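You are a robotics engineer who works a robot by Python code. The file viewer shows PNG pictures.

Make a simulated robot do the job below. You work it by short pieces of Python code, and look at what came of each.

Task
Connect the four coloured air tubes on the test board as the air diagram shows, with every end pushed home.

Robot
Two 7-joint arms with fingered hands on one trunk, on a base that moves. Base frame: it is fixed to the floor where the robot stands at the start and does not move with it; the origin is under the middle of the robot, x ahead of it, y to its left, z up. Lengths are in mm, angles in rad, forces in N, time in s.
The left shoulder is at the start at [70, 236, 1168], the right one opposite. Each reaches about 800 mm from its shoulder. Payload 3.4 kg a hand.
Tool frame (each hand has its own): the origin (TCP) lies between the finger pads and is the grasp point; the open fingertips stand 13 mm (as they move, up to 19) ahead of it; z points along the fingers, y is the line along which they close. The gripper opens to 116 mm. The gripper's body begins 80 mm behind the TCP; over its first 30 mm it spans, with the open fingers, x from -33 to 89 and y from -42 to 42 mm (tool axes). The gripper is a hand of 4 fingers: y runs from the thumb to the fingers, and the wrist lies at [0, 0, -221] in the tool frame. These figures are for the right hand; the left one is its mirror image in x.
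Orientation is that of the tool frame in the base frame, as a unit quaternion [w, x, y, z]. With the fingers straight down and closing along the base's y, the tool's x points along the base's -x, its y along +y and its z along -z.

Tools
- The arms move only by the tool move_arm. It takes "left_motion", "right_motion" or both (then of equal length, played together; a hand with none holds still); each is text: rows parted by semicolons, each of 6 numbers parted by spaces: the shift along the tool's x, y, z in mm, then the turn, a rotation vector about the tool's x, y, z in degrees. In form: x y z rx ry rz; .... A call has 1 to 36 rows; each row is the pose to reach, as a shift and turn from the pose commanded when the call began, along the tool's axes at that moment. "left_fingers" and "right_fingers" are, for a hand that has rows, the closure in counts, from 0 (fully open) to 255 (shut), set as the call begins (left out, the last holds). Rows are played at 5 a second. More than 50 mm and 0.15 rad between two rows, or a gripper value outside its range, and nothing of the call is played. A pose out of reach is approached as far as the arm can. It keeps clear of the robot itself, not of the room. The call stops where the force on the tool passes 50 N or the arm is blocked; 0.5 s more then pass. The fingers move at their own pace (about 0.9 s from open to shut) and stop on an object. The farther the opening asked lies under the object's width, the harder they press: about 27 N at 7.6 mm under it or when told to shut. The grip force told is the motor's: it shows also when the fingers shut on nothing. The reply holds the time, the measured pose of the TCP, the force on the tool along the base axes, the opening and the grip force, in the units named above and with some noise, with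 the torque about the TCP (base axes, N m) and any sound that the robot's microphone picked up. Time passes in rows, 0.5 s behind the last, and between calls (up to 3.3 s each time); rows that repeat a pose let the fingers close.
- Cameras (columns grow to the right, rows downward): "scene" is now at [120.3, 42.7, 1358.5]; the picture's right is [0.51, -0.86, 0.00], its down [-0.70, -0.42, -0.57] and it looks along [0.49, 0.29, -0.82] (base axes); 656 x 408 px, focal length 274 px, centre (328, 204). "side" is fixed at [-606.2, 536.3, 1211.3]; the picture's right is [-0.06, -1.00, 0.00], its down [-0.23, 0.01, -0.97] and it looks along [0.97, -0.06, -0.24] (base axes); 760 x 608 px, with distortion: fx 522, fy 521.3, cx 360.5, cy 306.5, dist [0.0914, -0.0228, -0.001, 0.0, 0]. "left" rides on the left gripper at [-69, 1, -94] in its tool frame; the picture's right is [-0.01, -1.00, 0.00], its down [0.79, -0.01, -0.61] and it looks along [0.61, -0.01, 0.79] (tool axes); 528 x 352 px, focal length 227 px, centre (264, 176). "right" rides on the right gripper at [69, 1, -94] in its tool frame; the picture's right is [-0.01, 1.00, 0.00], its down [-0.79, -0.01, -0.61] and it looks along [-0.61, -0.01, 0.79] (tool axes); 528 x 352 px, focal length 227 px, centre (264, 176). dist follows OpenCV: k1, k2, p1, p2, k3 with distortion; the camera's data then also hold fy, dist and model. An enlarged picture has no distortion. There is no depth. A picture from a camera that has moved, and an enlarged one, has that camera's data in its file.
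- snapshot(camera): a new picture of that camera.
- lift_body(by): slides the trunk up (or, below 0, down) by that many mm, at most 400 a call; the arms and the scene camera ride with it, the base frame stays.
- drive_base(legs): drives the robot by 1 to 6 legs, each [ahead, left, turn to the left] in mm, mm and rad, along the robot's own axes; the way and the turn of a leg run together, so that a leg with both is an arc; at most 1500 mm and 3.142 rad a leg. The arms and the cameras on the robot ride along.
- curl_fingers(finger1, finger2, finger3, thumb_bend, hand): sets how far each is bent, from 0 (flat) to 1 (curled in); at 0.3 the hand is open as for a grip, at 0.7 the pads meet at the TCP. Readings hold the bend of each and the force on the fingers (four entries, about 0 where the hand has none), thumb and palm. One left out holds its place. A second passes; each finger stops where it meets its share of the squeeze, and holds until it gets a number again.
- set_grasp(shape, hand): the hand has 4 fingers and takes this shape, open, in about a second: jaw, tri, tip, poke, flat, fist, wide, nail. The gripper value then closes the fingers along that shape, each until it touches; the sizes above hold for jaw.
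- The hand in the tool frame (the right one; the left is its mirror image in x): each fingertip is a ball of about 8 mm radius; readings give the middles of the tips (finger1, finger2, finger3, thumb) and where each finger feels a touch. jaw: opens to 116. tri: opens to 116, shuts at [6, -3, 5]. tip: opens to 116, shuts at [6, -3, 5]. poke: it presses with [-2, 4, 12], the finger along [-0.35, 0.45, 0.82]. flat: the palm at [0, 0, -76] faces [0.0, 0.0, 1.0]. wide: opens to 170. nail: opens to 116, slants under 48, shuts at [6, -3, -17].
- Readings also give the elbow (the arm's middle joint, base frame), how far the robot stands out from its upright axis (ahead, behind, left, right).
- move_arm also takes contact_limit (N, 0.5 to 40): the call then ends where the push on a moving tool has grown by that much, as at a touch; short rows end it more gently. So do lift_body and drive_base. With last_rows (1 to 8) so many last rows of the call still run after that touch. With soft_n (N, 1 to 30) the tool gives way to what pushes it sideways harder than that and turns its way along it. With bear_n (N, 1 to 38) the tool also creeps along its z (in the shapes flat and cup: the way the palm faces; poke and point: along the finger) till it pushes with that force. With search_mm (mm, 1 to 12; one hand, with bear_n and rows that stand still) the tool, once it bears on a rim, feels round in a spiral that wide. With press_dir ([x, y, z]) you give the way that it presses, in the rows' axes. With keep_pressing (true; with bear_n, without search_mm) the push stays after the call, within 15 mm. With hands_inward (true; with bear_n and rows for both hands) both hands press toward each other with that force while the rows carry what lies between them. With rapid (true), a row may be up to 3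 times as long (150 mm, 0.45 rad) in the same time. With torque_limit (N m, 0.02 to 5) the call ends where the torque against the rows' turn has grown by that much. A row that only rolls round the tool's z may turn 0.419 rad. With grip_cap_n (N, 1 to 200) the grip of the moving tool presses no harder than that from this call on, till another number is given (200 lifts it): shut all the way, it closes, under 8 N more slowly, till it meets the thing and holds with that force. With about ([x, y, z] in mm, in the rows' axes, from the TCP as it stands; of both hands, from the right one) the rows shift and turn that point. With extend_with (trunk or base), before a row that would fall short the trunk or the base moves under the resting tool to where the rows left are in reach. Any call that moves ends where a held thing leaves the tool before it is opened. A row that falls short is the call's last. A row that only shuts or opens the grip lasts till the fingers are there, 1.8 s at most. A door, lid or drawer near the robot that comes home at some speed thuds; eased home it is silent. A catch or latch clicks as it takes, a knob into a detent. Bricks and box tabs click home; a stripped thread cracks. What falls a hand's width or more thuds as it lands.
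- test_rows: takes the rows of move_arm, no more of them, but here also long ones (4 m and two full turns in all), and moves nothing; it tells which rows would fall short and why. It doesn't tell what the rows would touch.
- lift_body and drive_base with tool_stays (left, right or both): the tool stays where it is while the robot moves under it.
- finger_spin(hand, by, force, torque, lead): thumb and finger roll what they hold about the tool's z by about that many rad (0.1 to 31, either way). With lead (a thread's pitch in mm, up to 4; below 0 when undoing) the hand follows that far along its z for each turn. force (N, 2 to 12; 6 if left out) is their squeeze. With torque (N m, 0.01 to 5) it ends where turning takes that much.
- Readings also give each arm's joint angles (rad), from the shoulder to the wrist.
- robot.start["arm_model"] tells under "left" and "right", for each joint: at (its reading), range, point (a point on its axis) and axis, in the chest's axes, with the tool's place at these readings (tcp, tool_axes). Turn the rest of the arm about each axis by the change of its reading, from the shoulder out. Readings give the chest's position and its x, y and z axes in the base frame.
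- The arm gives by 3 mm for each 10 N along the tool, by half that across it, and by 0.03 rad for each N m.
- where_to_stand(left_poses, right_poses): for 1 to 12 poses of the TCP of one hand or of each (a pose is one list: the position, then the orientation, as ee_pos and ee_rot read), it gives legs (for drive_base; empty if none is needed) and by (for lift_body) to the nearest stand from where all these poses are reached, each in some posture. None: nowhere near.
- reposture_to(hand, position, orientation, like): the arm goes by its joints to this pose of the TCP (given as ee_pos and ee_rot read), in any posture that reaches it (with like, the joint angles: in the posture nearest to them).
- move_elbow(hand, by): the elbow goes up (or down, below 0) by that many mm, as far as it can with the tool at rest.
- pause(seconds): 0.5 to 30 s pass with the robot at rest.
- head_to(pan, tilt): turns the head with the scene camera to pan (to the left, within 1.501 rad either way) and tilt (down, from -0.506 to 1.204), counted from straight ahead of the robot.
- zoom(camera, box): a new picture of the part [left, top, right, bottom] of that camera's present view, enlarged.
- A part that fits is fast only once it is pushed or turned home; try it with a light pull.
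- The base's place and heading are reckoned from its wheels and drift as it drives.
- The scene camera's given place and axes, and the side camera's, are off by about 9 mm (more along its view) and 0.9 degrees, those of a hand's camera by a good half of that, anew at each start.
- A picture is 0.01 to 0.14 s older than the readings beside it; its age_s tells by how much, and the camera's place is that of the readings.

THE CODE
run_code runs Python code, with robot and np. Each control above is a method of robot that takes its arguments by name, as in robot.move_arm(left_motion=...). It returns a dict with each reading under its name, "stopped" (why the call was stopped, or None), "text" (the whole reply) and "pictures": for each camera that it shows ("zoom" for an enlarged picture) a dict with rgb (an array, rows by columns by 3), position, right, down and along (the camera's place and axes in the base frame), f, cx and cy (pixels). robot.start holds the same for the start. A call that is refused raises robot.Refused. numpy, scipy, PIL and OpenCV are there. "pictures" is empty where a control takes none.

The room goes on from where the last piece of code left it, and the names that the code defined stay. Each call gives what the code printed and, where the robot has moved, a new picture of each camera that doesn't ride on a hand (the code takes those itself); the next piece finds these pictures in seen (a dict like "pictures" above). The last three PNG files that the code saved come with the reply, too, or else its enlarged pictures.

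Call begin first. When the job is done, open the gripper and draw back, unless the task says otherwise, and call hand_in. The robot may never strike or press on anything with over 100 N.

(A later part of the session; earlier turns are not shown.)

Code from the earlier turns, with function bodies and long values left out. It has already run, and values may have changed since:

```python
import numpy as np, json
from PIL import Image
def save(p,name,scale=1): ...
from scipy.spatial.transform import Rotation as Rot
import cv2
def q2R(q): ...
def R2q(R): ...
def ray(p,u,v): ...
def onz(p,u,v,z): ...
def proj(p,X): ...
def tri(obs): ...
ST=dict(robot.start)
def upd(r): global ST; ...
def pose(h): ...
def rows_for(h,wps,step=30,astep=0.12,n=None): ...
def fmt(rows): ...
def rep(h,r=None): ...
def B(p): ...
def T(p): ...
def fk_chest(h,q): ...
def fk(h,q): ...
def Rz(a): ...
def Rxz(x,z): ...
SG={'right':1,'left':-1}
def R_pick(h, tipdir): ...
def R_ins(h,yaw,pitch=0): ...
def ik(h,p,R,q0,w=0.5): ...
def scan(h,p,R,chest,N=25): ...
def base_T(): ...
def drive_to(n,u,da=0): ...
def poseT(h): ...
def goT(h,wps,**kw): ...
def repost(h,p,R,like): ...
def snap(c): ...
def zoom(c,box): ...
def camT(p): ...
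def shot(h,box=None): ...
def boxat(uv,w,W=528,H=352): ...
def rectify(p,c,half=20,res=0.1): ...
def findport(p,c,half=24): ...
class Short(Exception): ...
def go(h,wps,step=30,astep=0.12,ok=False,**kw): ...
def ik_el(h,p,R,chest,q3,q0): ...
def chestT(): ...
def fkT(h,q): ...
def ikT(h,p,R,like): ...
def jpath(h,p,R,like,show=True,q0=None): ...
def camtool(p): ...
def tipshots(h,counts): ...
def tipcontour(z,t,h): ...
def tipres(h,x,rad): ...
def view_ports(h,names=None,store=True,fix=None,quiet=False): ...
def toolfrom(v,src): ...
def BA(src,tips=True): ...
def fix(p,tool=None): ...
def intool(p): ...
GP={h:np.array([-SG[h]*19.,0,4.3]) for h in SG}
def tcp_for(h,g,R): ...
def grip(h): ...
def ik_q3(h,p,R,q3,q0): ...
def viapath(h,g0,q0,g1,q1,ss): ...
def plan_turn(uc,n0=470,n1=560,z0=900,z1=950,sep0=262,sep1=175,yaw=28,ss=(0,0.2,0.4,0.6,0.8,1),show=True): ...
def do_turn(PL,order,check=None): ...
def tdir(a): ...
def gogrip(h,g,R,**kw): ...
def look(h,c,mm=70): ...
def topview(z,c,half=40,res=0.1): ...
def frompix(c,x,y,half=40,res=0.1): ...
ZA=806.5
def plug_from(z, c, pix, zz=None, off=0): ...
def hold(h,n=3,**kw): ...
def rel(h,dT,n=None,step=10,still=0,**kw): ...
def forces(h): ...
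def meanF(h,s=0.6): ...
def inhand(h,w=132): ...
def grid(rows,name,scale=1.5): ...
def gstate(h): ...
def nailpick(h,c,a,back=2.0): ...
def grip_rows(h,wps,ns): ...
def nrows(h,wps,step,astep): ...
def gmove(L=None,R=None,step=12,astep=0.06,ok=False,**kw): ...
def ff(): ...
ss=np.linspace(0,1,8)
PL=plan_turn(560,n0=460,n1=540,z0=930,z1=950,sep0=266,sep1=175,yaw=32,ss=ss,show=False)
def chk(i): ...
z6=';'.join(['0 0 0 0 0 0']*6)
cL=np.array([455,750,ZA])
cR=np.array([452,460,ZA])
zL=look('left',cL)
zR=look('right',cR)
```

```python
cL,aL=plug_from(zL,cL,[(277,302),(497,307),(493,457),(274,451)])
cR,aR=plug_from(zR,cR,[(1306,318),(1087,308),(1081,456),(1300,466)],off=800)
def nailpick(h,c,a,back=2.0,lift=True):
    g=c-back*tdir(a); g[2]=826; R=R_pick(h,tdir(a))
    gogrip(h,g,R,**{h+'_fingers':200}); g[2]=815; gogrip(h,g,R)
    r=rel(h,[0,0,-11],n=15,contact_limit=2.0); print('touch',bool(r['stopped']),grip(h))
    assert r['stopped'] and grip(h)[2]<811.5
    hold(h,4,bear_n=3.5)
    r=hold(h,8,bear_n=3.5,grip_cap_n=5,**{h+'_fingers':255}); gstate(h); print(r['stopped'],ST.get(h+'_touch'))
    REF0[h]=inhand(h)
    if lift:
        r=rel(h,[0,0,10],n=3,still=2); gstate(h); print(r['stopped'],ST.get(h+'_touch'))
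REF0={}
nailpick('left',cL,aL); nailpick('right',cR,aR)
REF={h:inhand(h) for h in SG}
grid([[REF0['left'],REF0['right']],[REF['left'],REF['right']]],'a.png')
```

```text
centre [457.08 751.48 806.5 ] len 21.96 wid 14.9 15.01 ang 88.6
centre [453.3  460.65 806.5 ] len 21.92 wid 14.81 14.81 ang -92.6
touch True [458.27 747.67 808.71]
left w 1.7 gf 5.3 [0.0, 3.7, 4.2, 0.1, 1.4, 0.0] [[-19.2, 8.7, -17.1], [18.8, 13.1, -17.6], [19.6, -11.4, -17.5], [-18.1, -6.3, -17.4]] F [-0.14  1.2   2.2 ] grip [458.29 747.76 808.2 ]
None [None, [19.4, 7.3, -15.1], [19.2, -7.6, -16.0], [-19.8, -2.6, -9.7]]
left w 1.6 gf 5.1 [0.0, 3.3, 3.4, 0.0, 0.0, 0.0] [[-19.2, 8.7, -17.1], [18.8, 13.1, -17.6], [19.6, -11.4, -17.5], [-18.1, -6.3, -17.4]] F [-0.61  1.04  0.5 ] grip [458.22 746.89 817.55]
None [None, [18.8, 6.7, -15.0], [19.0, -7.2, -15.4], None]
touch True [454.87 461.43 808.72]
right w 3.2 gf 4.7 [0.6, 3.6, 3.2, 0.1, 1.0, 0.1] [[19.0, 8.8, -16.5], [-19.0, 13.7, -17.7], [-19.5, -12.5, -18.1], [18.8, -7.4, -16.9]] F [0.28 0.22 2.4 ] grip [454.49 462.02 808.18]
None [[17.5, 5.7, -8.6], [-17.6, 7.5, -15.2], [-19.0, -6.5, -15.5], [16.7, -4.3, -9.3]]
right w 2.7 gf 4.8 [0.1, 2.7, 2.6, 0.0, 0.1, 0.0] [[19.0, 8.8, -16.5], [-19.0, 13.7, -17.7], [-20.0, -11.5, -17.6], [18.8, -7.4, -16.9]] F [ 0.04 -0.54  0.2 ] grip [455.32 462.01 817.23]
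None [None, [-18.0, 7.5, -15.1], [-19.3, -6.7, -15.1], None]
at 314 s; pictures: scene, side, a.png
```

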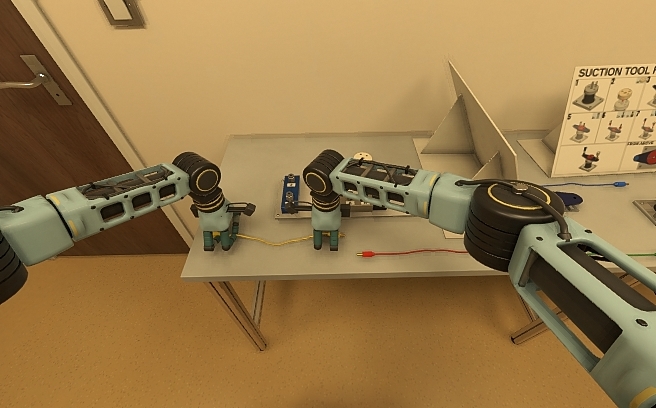

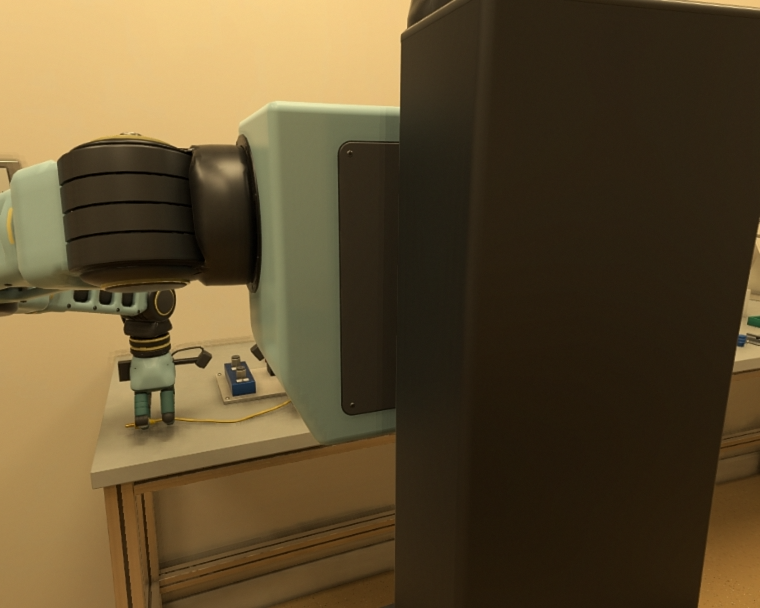

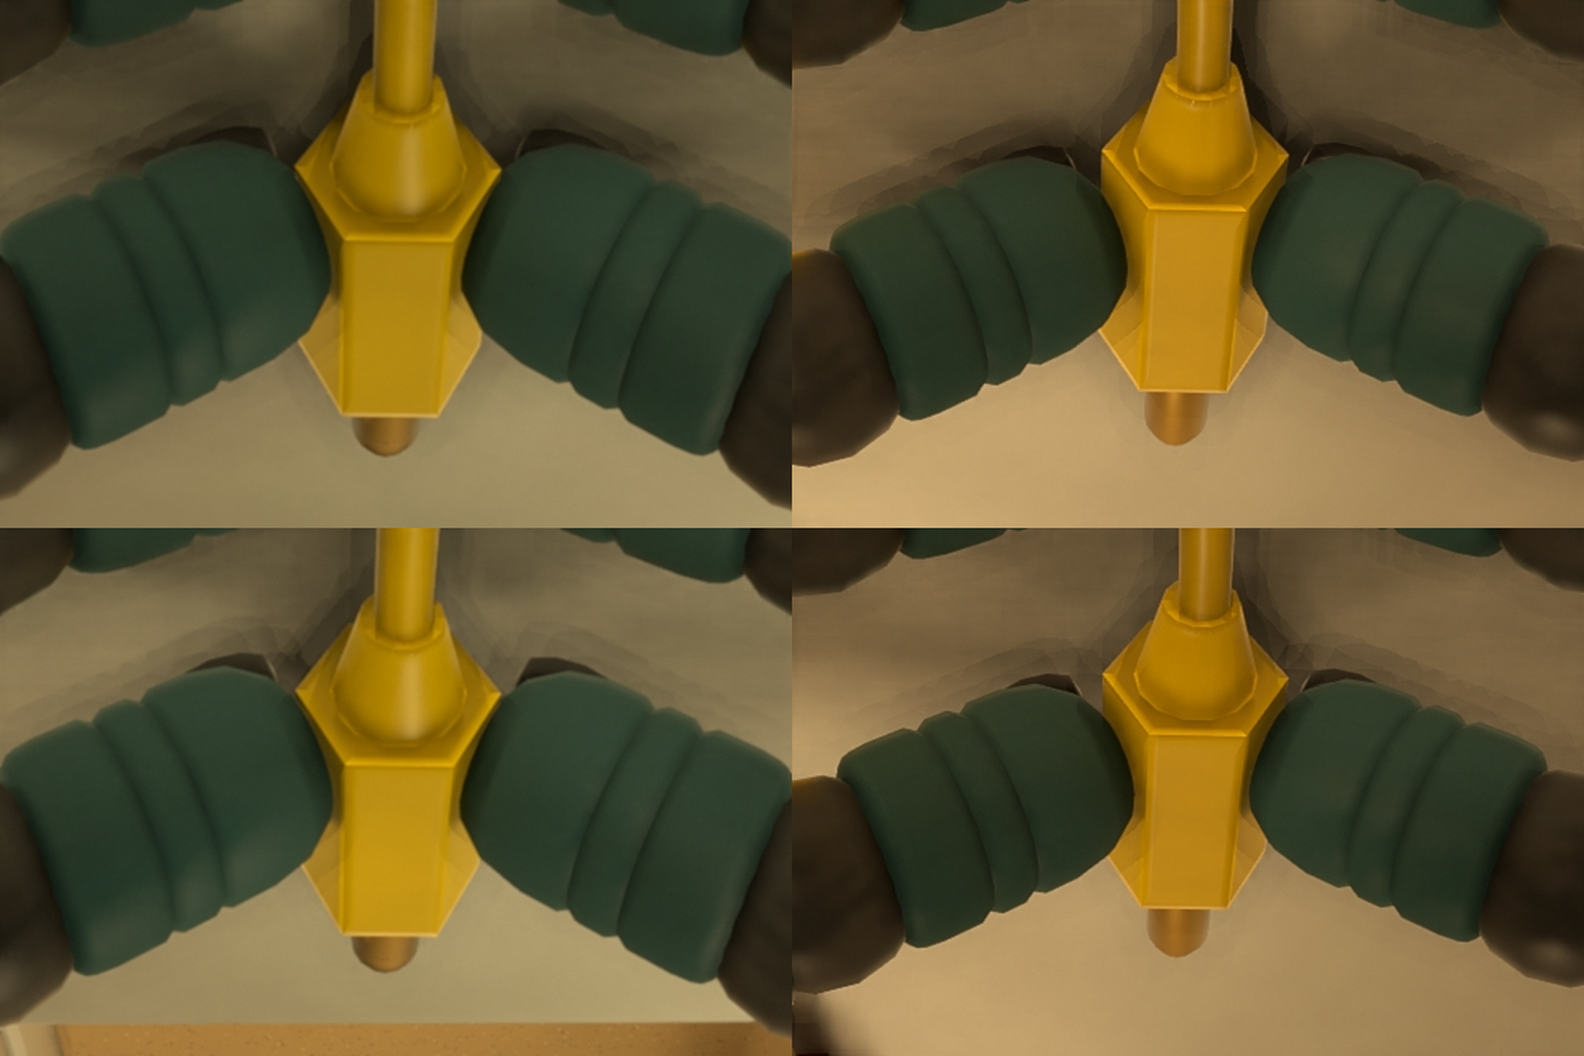

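```python
gl,gr=grip('left'),grip('right'); d=(gl-gr)/np.linalg.norm(gl-gr)
gmove(L=[(gl-8*d+[0,0,60],poseT('left')[1]),([460,580+133,920],R_pick('left',[0,1,0]))],R=[(gr+8*d+[0,0,60],poseT('right')[1]),([460,580-133,920],R_pick('right',[0,-1,0]))]); ff()
PL=plan_turn(580,n0=460,n1=540,z0=920,z1=945,sep0=266,sep1=175,yaw=32,ss=ss,show=False)
pics=[]
def chk(i):
    ff(); pics.append(zoom('scene',[140,90,440,277])['rgb'])
    f=ST['left_finger forces'][1:3]+ST['right_finger forces'][1:3]
    assert min(f)>1.2 and max(f)<7
try: do_turn(PL,[1,2,3,4],chk)
finally:
    grid([[inhand('left'),inhand('right')]],'b.png')
grid([pics[0:2],pics[2:4]],'a.png',1.2)
```

```text
ff [0.0, 3.0, 3.2, 0.0] [0.0, 2.5, 2.3, 0.0] sep 266.0
left [477.06 684.18 910.4 ] [1.445, 0.918, -1.557, 1.655, 1.506, -1.216, 0.824] elbow [ 185.33  908.99 1152.6 ] None
right [471.27 476.97 915.3 ] [1.447, 0.361, -1.56, 1.346, 1.609, -1.21, 0.929] elbow [ 268.19  163.58 1146.  ] None
ff [0.0, 0.0, 0.0, 0.1] [0.1, 0.2, 0.0, 0.0] sep 253.0
Traceback (most recent call last):
  File "code40", line 10, in <module>
    try: do_turn(PL,[1,2,3,4],chk)
         ~~~~~~~^^^^^^^^^^^^^^^^^^
  File "code24", line 9, in do_turn
    if check: check(i)
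              ~~~~~^^^
  File "code40", line 9, in chk
    assert min(f)>1.2 and max(f)<7
           ^^^^^^^^^^^^^^^^^^^^^^^
AssertionError
at 322 s; pictures: scene, side, b.png
```

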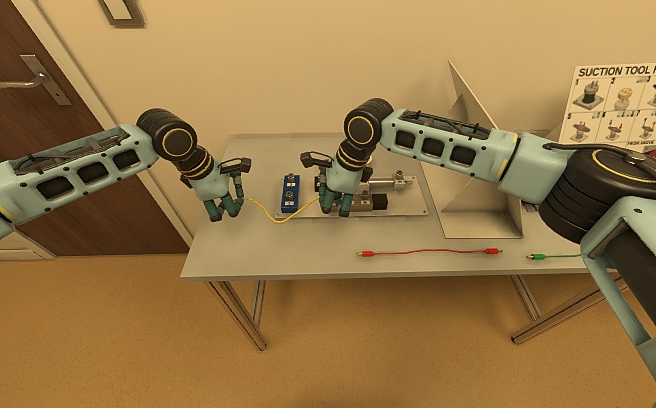

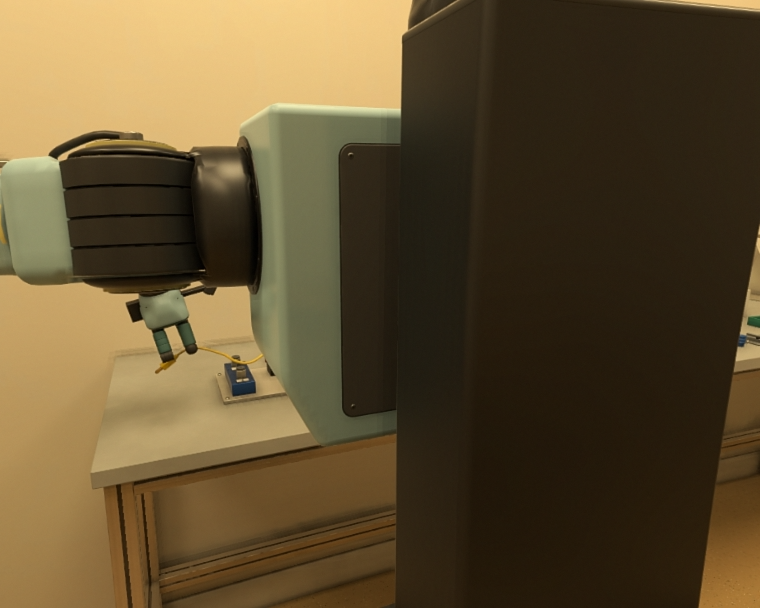

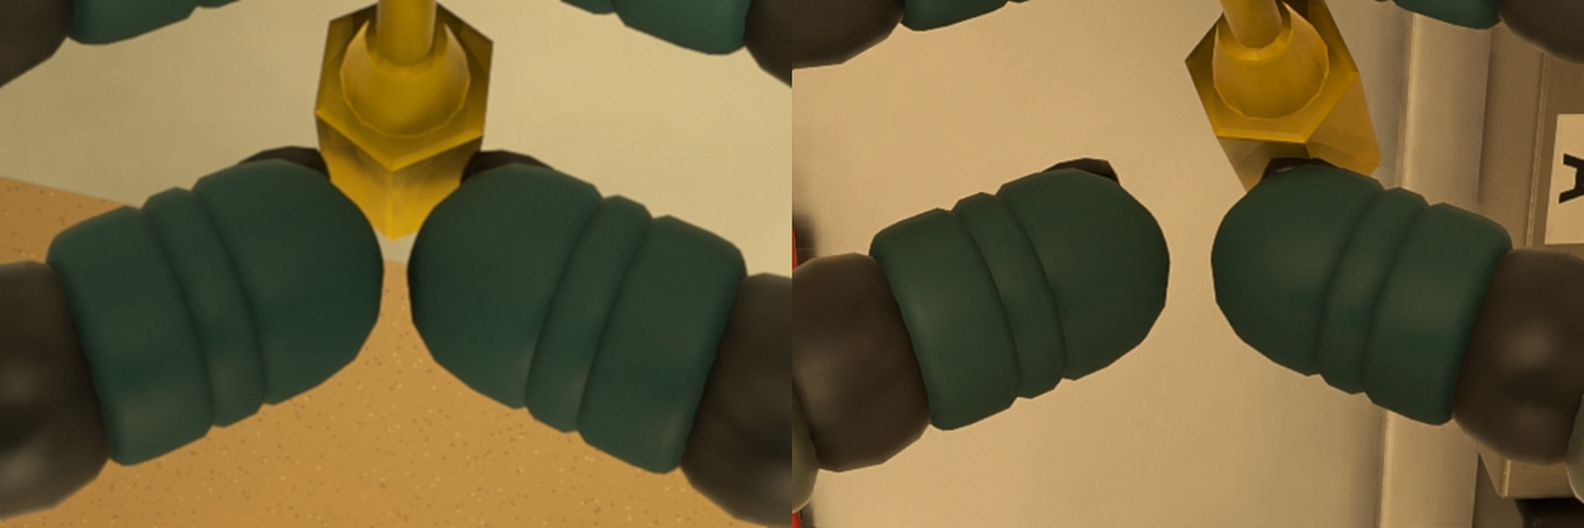

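```python
gmove(L=[([455,600+138,900],R_pick('left',[0,1,0])),([455,600+140,860],R_pick('left',[0,1,0]))],R=[([455,600-138,900],R_pick('right',[0,-1,0])),([455,600-140,860],R_pick('right',[0,-1,0]))])
for h in SG: gstate(h)
s1=zoom('side',[110,365,200,437]); a=inhand('left',200)
r=upd(robot.curl_fingers(hand='left',finger2=0.55,finger3=0.55)); gstate('left'); print(r['stopped'],r['left_bend'],r['left_shape'])
upd(robot.pause(seconds=2)); gstate('left')
s2=zoom('side',[110,365,200,437]); b=inhand('left',200)
grid([[a,b]],'a.png');grid([[s1,s2]],'b.png',1)
```

```text
right w 1.9 gf 4.8 [0.0, 0.1, 0.0, 0.0, 0.1, 0.0] [[19.0, 8.8, -16.5], [-19.4, 10.3, -20.0], [-18.9, -9.7, -20.2], [18.8, -7.4, -16.9]] F [-0.88 -0.45  0.5 ] grip [454.12 460.25 858.14]
left w 0.4 gf 5.0 [0.0, 0.0, 0.0, 0.1, 0.0, 0.0] [[-19.2, 8.7, -17.1], [18.5, 8.6, -20.9], [19.0, -9.1, -19.7], [-18.1, -6.3, -17.4]] F [0.09 0.6  0.6 ] grip [452.31 740.32 861.88]
left w 0.0 gf 0.0 [0.0, 0.0, 0.0, 0.0, 0.0, 0.0] [[-19.2, 8.7, -17.1], [18.5, 7.9, -18.2], [19.2, -7.9, -17.8], [-19.3, -7.1, -16.1]] F [-0.57  0.18 -0.6 ] grip [452.32 740.51 861.88]
None [0.75, 0.75, 0.76, 0.55] fingers
left w 0.0 gf 0.1 [0.0, 0.0, 0.0, 0.1, 0.1, 0.0] [[-19.2, 8.7, -17.1], [18.9, 8.9, -11.1], [19.5, -9.5, -12.0], [-19.3, -7.1, -16.1]] F [ 0.22  0.35 -0.2 ] grip [452.29 740.42 861.88]
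at 328 s; pictures: scene, side, a.png, b.png
```

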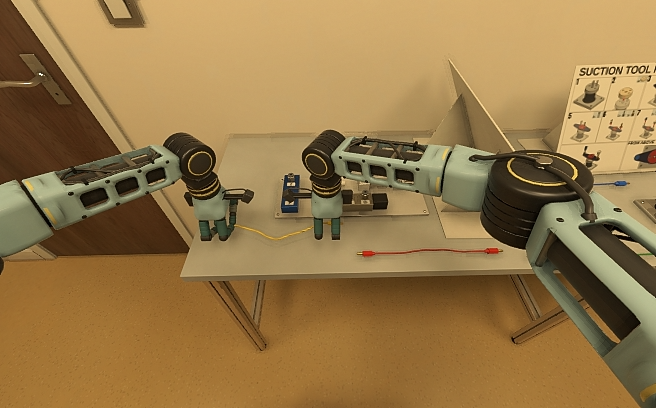

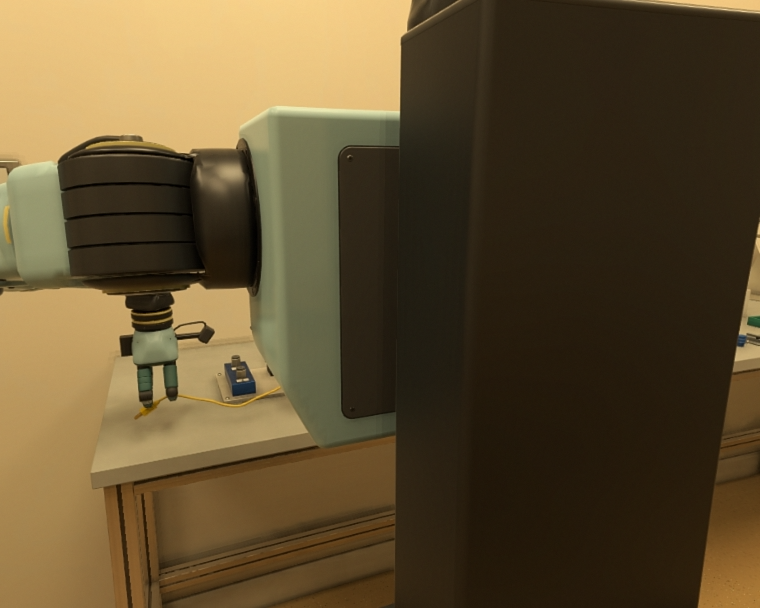

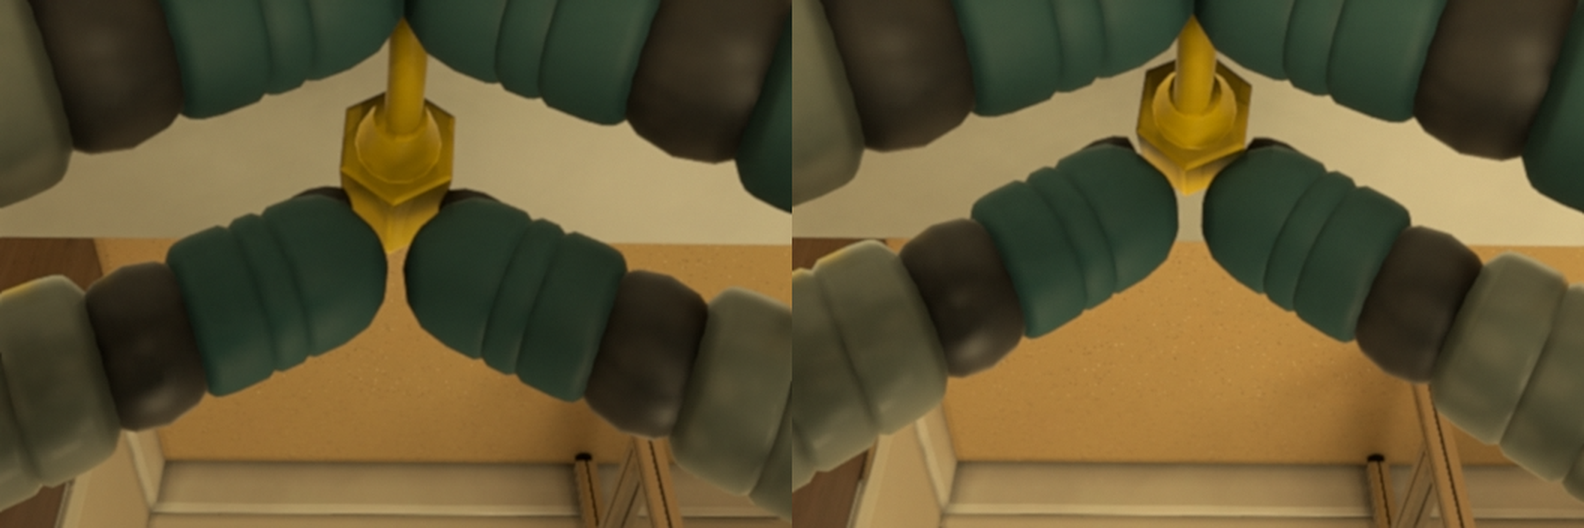

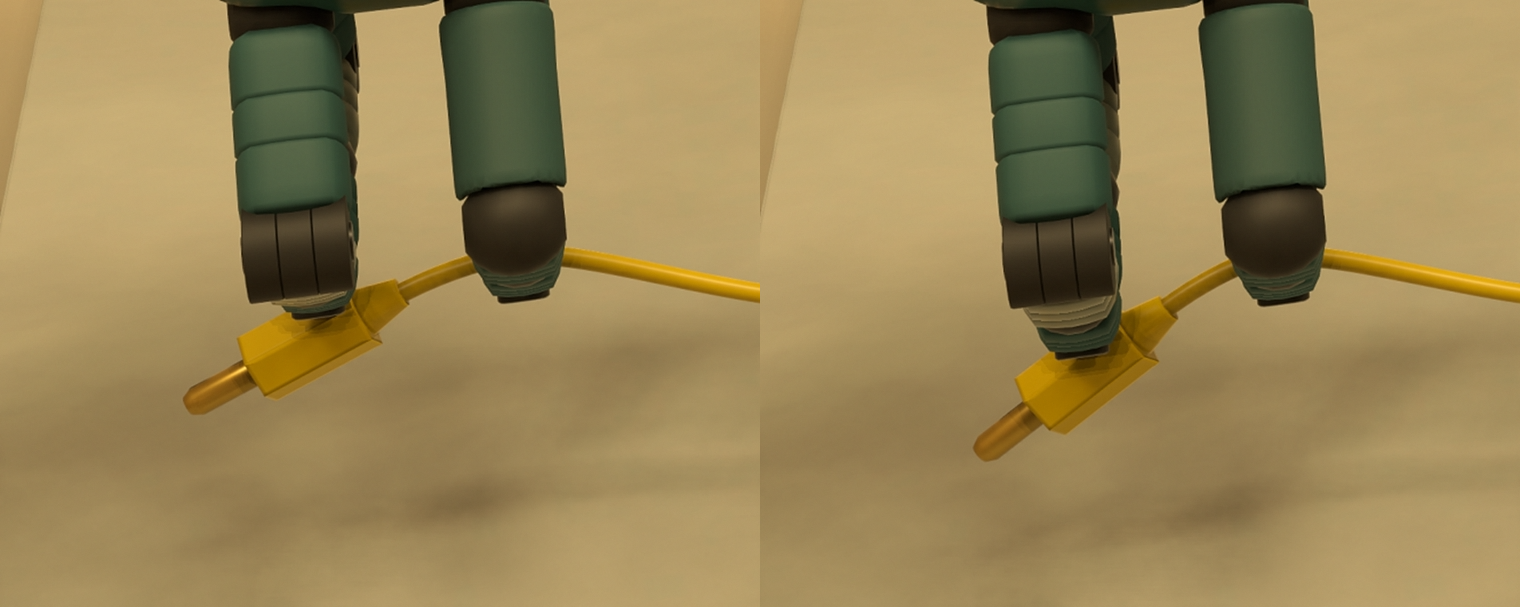

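```python
r=hold('left',5,grip_cap_n=200); gstate('left'); print(r['left_bend'],r['left_shape'])
upd(robot.pause(seconds=2)); gstate('left'); print(ST['left_bend'])
s1=zoom('side',[110,365,200,437]); a=inhand('left',200)
r=upd(robot.curl_fingers(hand='left',finger2=0.55,finger3=0.55)); gstate('left'); print(r['stopped'],r['left_bend'],r['left_shape'])
upd(robot.pause(seconds=2)); gstate('left'); print(ST['left_bend'])
s2=zoom('side',[110,365,200,437]); b=inhand('left',200)
grid([[a,b]],'a.png');grid([[s1,s2]],'b.png',1)
```

```text
left w 0.0 gf 0.2 [0.0, 0.0, 0.0, 0.0, 0.0, 0.1] [[-19.2, 8.7, -17.1], [19.2, 27.0, 3.1], [19.0, -26.9, 3.5], [-19.3, -7.1, -16.1]] F [-0.02 -0.73  0.6 ] grip [452.29 740.42 861.88]
[0.75, 0.57, 0.57, 0.55] fingers
left w 0.0 gf 0.1 [0.1, 0.1, 0.1, 0.0, 0.0, 0.0] [[-19.2, 8.7, -17.1], [19.2, 29.8, 5.0], [19.0, -30.3, 4.7], [-19.3, -7.1, -16.1]] F [ 0.82  0.58 -0.2 ] grip [452.29 740.42 861.88]
[0.75, 0.55, 0.55, 0.55]
left w 0.0 gf 0.0 [0.0, 0.0, 0.1, 0.0, 0.1, 0.1] [[-19.2, 8.7, -17.1], [19.2, 29.8, 5.0], [19.0, -30.3, 4.7], [-19.3, -7.1, -16.1]] F [ 0.16 -0.16  0.  ] grip [452.29 740.42 861.88]
None [0.75, 0.55, 0.55, 0.55] fingers
left w 0.0 gf 0.1 [0.1, 0.0, 0.0, 0.1, 0.0, 0.0] [[-19.2, 8.7, -17.1], [19.2, 29.8, 5.0], [19.0, -30.3, 4.7], [-19.3, -7.1, -16.1]] F [ 0.51 -0.37  0.  ] grip [452.29 740.42 861.88]
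[0.75, 0.55, 0.55, 0.55]
at 335 s; pictures: scene, side, a.png, b.png
```

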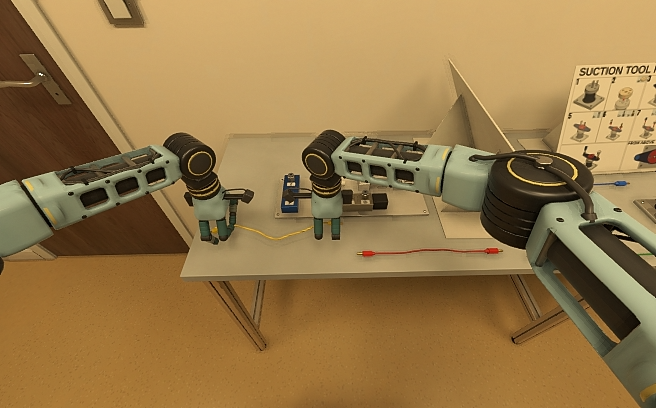

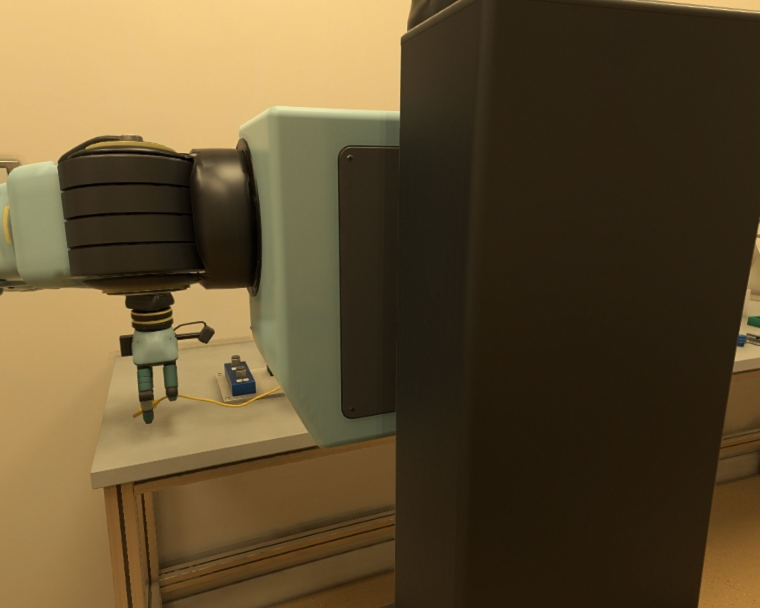

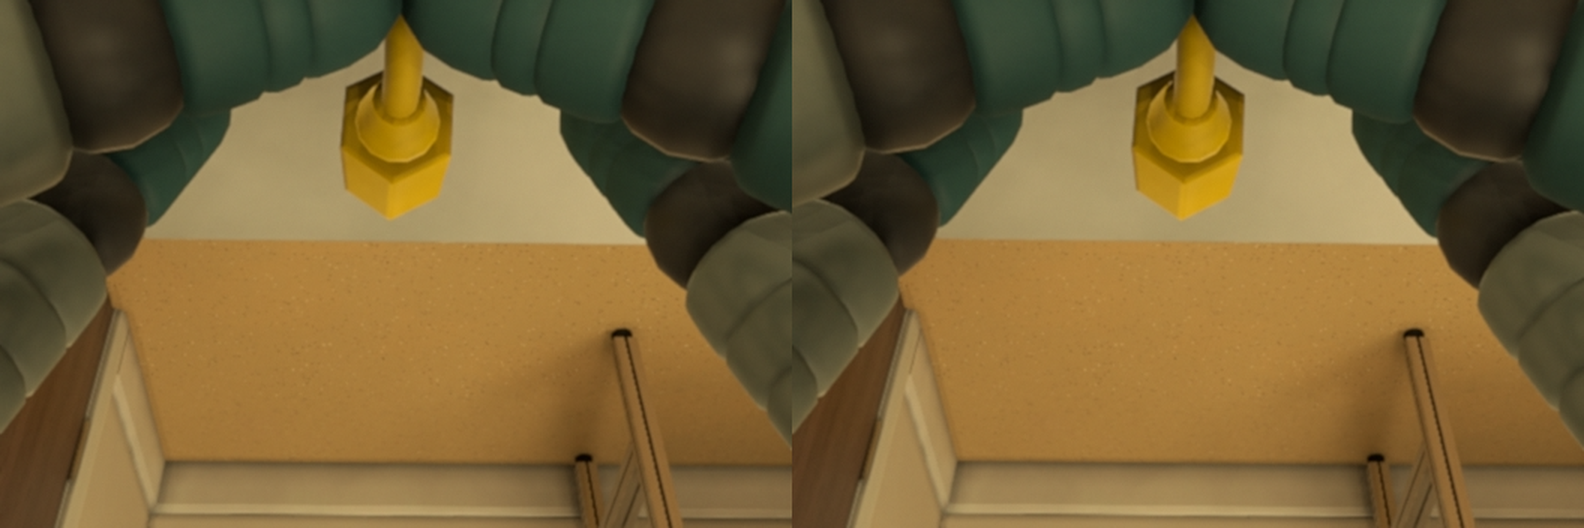

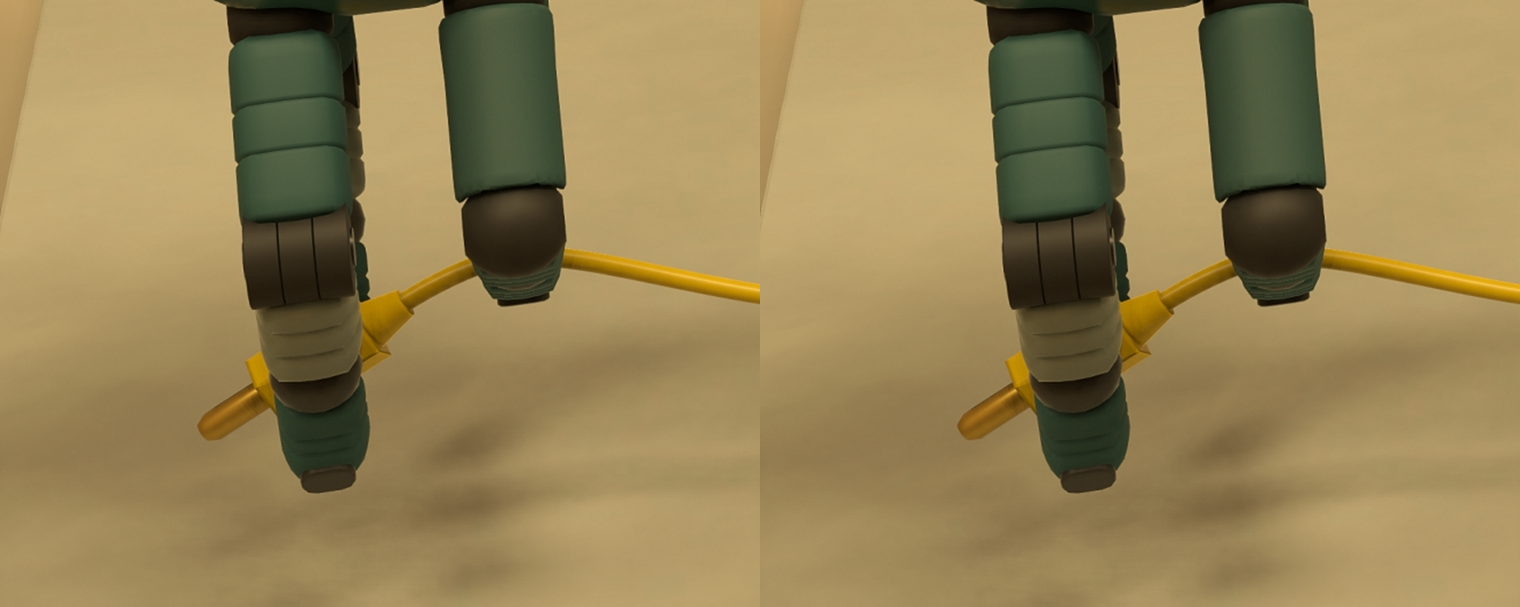

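```python
HR=7.5;HL=22.;PIN=15.
def hexpt(k,end):  # plug frame: z toward the pin tip, origin at hex centre
    a=np.radians(60*k); return np.array([HR*np.cos(a),HR*np.sin(a),end*HL/2])
def pnp(z,pts,scale=1.5,off=(0,0)):
    # pts: list of (k,end,x,y); k runs clockwise in the picture when seen from the rear
    O=np.array([hexpt(k,e) for k,e,_,_ in pts]); I=np.array([[(x-off[0])/scale,(y-off[1])/scale] for _,_,x,y in pts],float)
    K=np.array([[z['f'],0,z['cx']],[0,z['f'],z['cy']],[0,0,1]])
    ok,rv,tv=cv2.solvePnP(O,I,K,None,flags=cv2.SOLVEPNP_SQPNP); rv,tv=cv2.solvePnPRefineLM(O,I,K,None,rv,tv)
    err=np.abs(cv2.projectPoints(O,rv,tv,K,None)[0][:,0]-I).max()
    Rc=np.c_[z['right'],z['down'],z['along']]; R=Rc@cv2.Rodrigues(rv)[0]; c=z['position']+Rc@tv.ravel()
    print('centre',c,'axis',R[:,2].round(3).tolist(),'theta',np.degrees(np.arcsin(R[2,2])).round(1),'err px',err.round(1))
    return c,R
c,R=pnp(intool(a),[(0,-1,453,97),(1,-1,451,152),(2,-1,392,177),(3,-1,342,148),(4,-1,345,88),(1,1,444,193),(2,1,391,219),(3,1,345,190)])
d=np.array([19,0,4.3])-c; print('along',d@R[:,2],'perp',d-R[:,2]*(d@R[:,2]))
```

```text
centre [21.74 -0.16  2.84] axis [0.885, -0.02, 0.466] theta 27.8 err px 2.8
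along -1.7509999326521868 perp [-1.19  0.13  2.27]
at 335 s; pictures: none, as the robot has not moved
```

```python
r=upd(robot.curl_fingers(hand='left',finger2=0.62,finger3=0.62)); upd(robot.pause(seconds=1)); gstate('left'); print(ST['left_bend'])
a=inhand('left',132)
r=upd(robot.curl_fingers(hand='left',finger2=0.74,finger3=0.74)); gstate('left'); print(r['stopped'],r['left_bend'],r.get('left_touch'))
upd(robot.pause(seconds=2)); gstate('left'); print(ST['left_bend'],ST.get('left_touch'))
s2=zoom('side',[110,365,200,437]); b=inhand('left',132)
grid([[a,b]],'a.png');grid([[s2]],'b.png',1)
```

```text
left w 0.0 gf 0.1 [0.0, 0.1, 0.0, 0.1, 0.1, 0.0] [[-19.2, 8.7, -17.1], [18.9, 19.4, 4.7], [19.4, -20.2, 5.6], [-19.3, -7.1, -16.1]] F [ 0.17 -1.42  0.9 ] grip [452.29 740.42 861.88]
[0.75, 0.62, 0.62, 0.55]
left w 0.0 gf 7.5 [0.0, 6.9, 6.8, 0.0, 0.0, 0.0] [[-19.2, 8.7, -17.1], [18.9, 10.8, 4.1], [19.3, -13.4, 3.7], [-19.3, -7.1, -16.1]] F [-0.1   0.03 -0.9 ] grip [452.29 740.42 861.88]
None [0.75, 0.68, 0.67, 0.55] [None, [18.7, 5.8, 2.7], [19.1, -6.9, 3.8], None]
left w 0.0 gf 6.7 [0.1, 7.1, 6.8, 0.0, 0.0, 0.0] [[-19.2, 8.7, -17.1], [18.9, 10.8, 4.1], [19.3, -13.4, 3.7], [-19.3, -7.1, -16.1]] F [-0.74  0.66 -0.3 ] grip [452.29 740.42 861.88]
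[0.75, 0.68, 0.67, 0.55] [None, [19.0, 6.3, 3.8], [18.7, -7.4, 3.4], None]
at 340 s; pictures: scene, side, a.png, b.png
```

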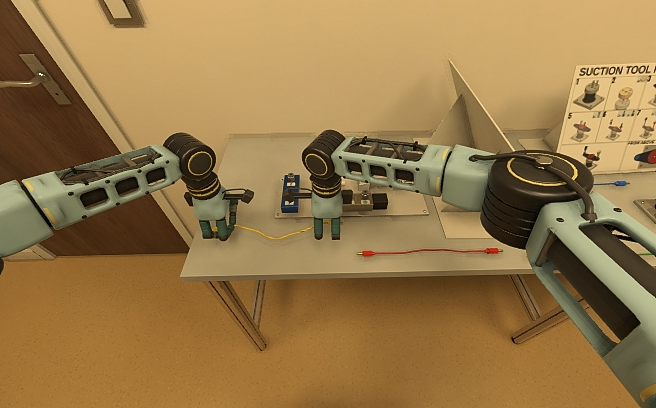

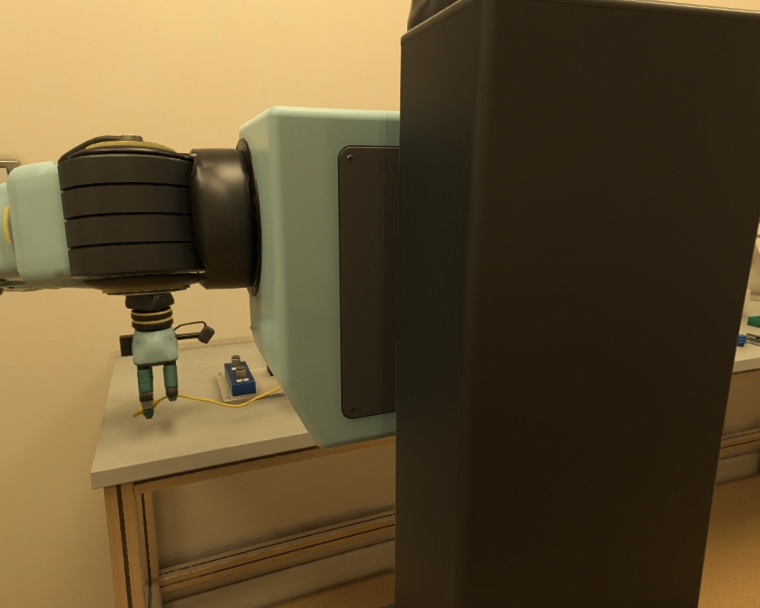

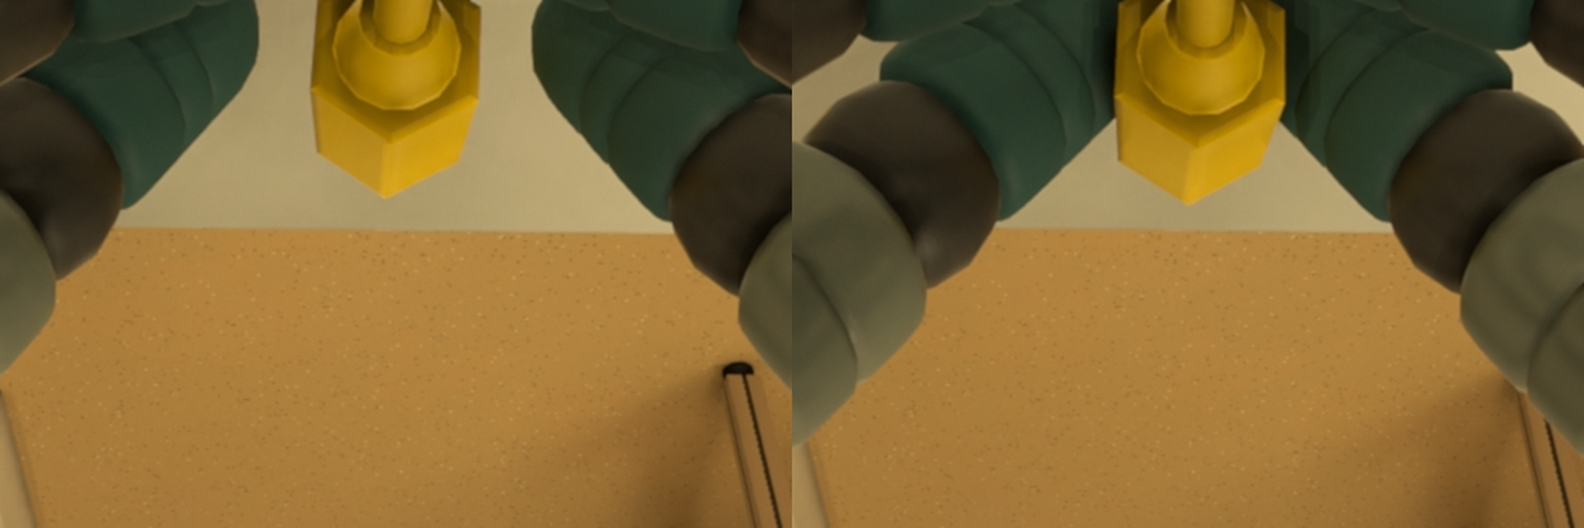

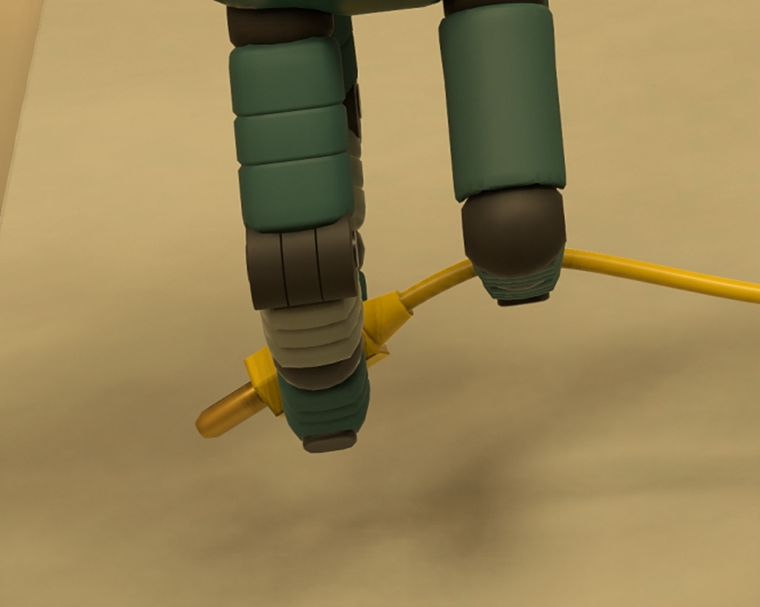

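```python
GP['left']=np.array([19.,0,4.]);GP['right']=np.array([-19.,0,4.])
def inhand(h,w=132):
    p=intool(shot(h)); c=GP[h]+[-SG[h]*2,0,2]
    return shot(h,boxat(proj(p,c),w))
a=inhand('right',200)
r=upd(robot.curl_fingers(hand='right',finger2=0.57,finger3=0.57)); gstate('right')
r=hold('right',5,grip_cap_n=200); gstate('right'); print(r['right_bend'],r['right_shape'])
upd(robot.pause(seconds=3)); gstate('right')
b=inhand('right',132); 
def mark(z,pts):
    im=z['rgb'].copy(); zz=intool(z)
    for p_ in pts:
        u,v=proj(zz,p_); cv2.drawMarker(im,(int(round(u)),int(round(v))),(255,0,255),cv2.MARKER_CROSS,8,1)
    return im
grid([[a,mark(b,[GP['right']+[0,y,0] for y in(-13,0,13)])]],'a.png')
```

```text
right w 0.8 gf 0.1 [0.0, 0.0, 0.0, 0.0, 0.0, 0.1] [[19.0, 8.8, -16.5], [-19.1, 8.0, -19.5], [-19.1, -6.7, -19.7], [18.8, -7.4, -16.9]] F [ 0.42 -0.66  0.3 ] grip [454.09 460.29 837.24]
right w 0.8 gf 0.3 [0.0, 0.2, 0.0, 0.0, 0.1, 0.0] [[19.0, 8.8, -16.5], [-18.9, 15.7, -2.9], [-19.1, -16.1, -3.2], [18.8, -7.4, -16.9]] F [-0.85 -0.04 -0.3 ] grip [454.09 460.29 837.14]
[0.75, 0.67, 0.67, 0.54] fingers
right w 0.8 gf 0.0 [0.1, 0.0, 0.0, 0.0, 0.1, 0.0] [[19.0, 8.8, -16.5], [-19.1, 29.1, 3.8], [-19.1, -27.7, 5.0], [18.8, -7.4, -16.9]] F [ 0.72  0.61 -0.9 ] grip [454.09 460.29 837.24]
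at 349 s; pictures: scene, side, a.png
```

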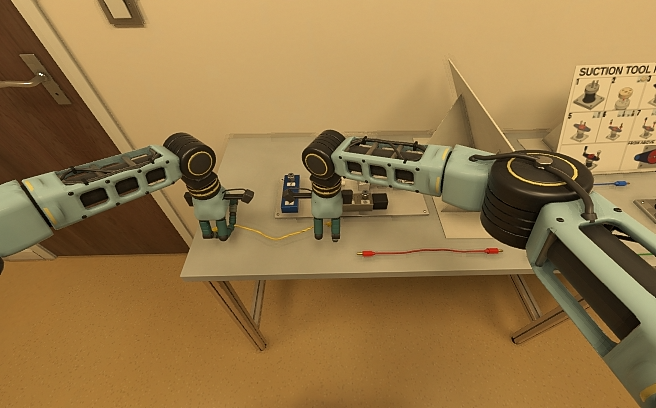

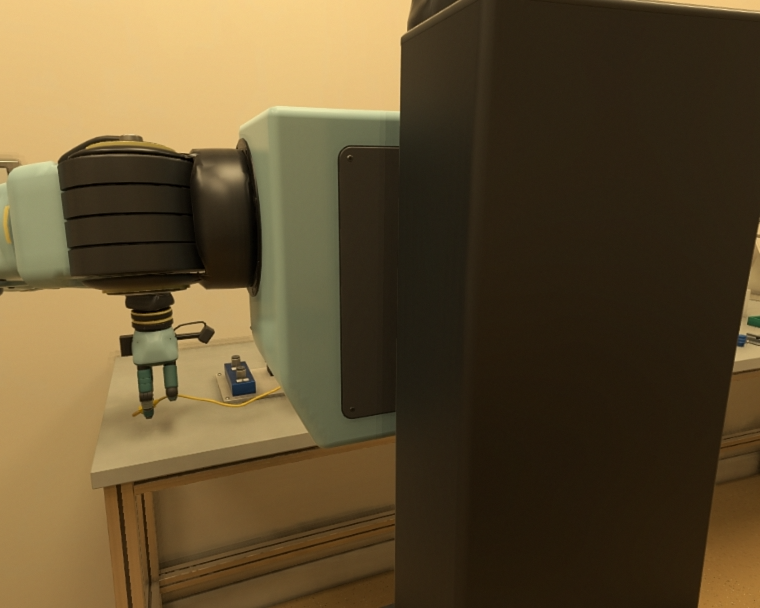

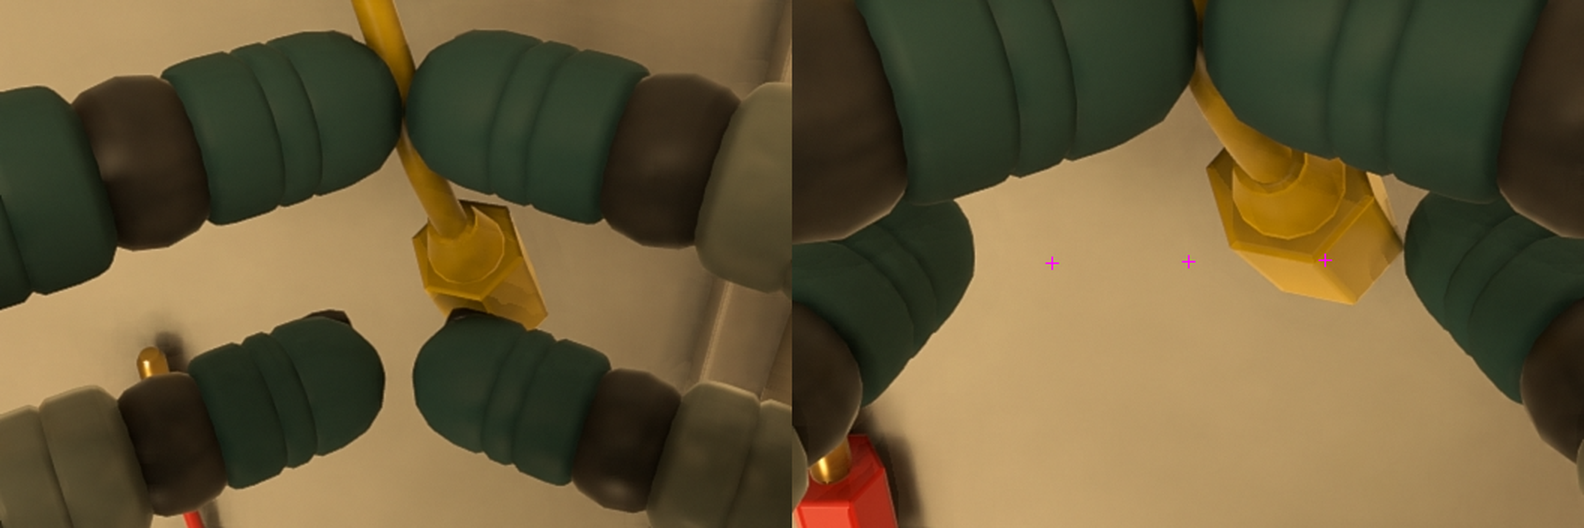

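```python
c,R=pnp(intool(b),[(0,-1,1375,196),(1,-1,1321,257),(2,-1,1231,243),(3,-1,1207,168),(0,1,1404,246),(1,1,1354,304),(2,1,1281,290)],off=(792,0))
d=GP['right']-c; print('along',d@R[:,2],'perp',d-R[:,2]*(d@R[:,2]))
EN={h:np.array([SG[h]*19.,0,-12.]) for h in SG}
def turn_about(h,pt,rv,n=6,shift=(0,0,0),**kw):
    rows=[]
    for i in range(1,n+1):
        Q=Rot.from_rotvec(np.radians(rv)*i/n); rows.append(np.r_[pt-Q.apply(pt)+np.array(shift)*i/n,np.array(rv)*i/n])
    return upd(robot.move_arm(**{h+'_motion':fmt(rows)},**kw))
a_=GP['right']-EN['right']; b_=c-EN['right']; ax=np.cross(a_,b_); ang=np.degrees(np.arcsin(np.linalg.norm(ax)/np.linalg.norm(a_)/np.linalg.norm(b_))); rv=ax/np.linalg.norm(ax)*ang
print(rv,np.linalg.norm(a_),np.linalg.norm(b_))
rv=np.array([0,rv[1],rv[2]*1.2])
turn_about('right',EN['right'],rv); upd(robot.pause(seconds=2))
b=inhand('right',132); grid([[mark(b,[GP['right']+[0,y,0] for y in(-13,0,13)])]],'a.png')
save(zoom('scene',[180,160,400,290]),'b.png',1.5)
```

```text
centre [-13.78  11.66   5.19] axis [-0.761, 0.252, 0.598] theta 36.7 err px 2.3
along 0.3163676173169622 perp [ -4.98 -11.74  -1.38]
[ -6.79   4.7  -16.13] 41.23105625617661 38.806594177536475
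at 356 s; pictures: scene, side, a.png, b.png
```

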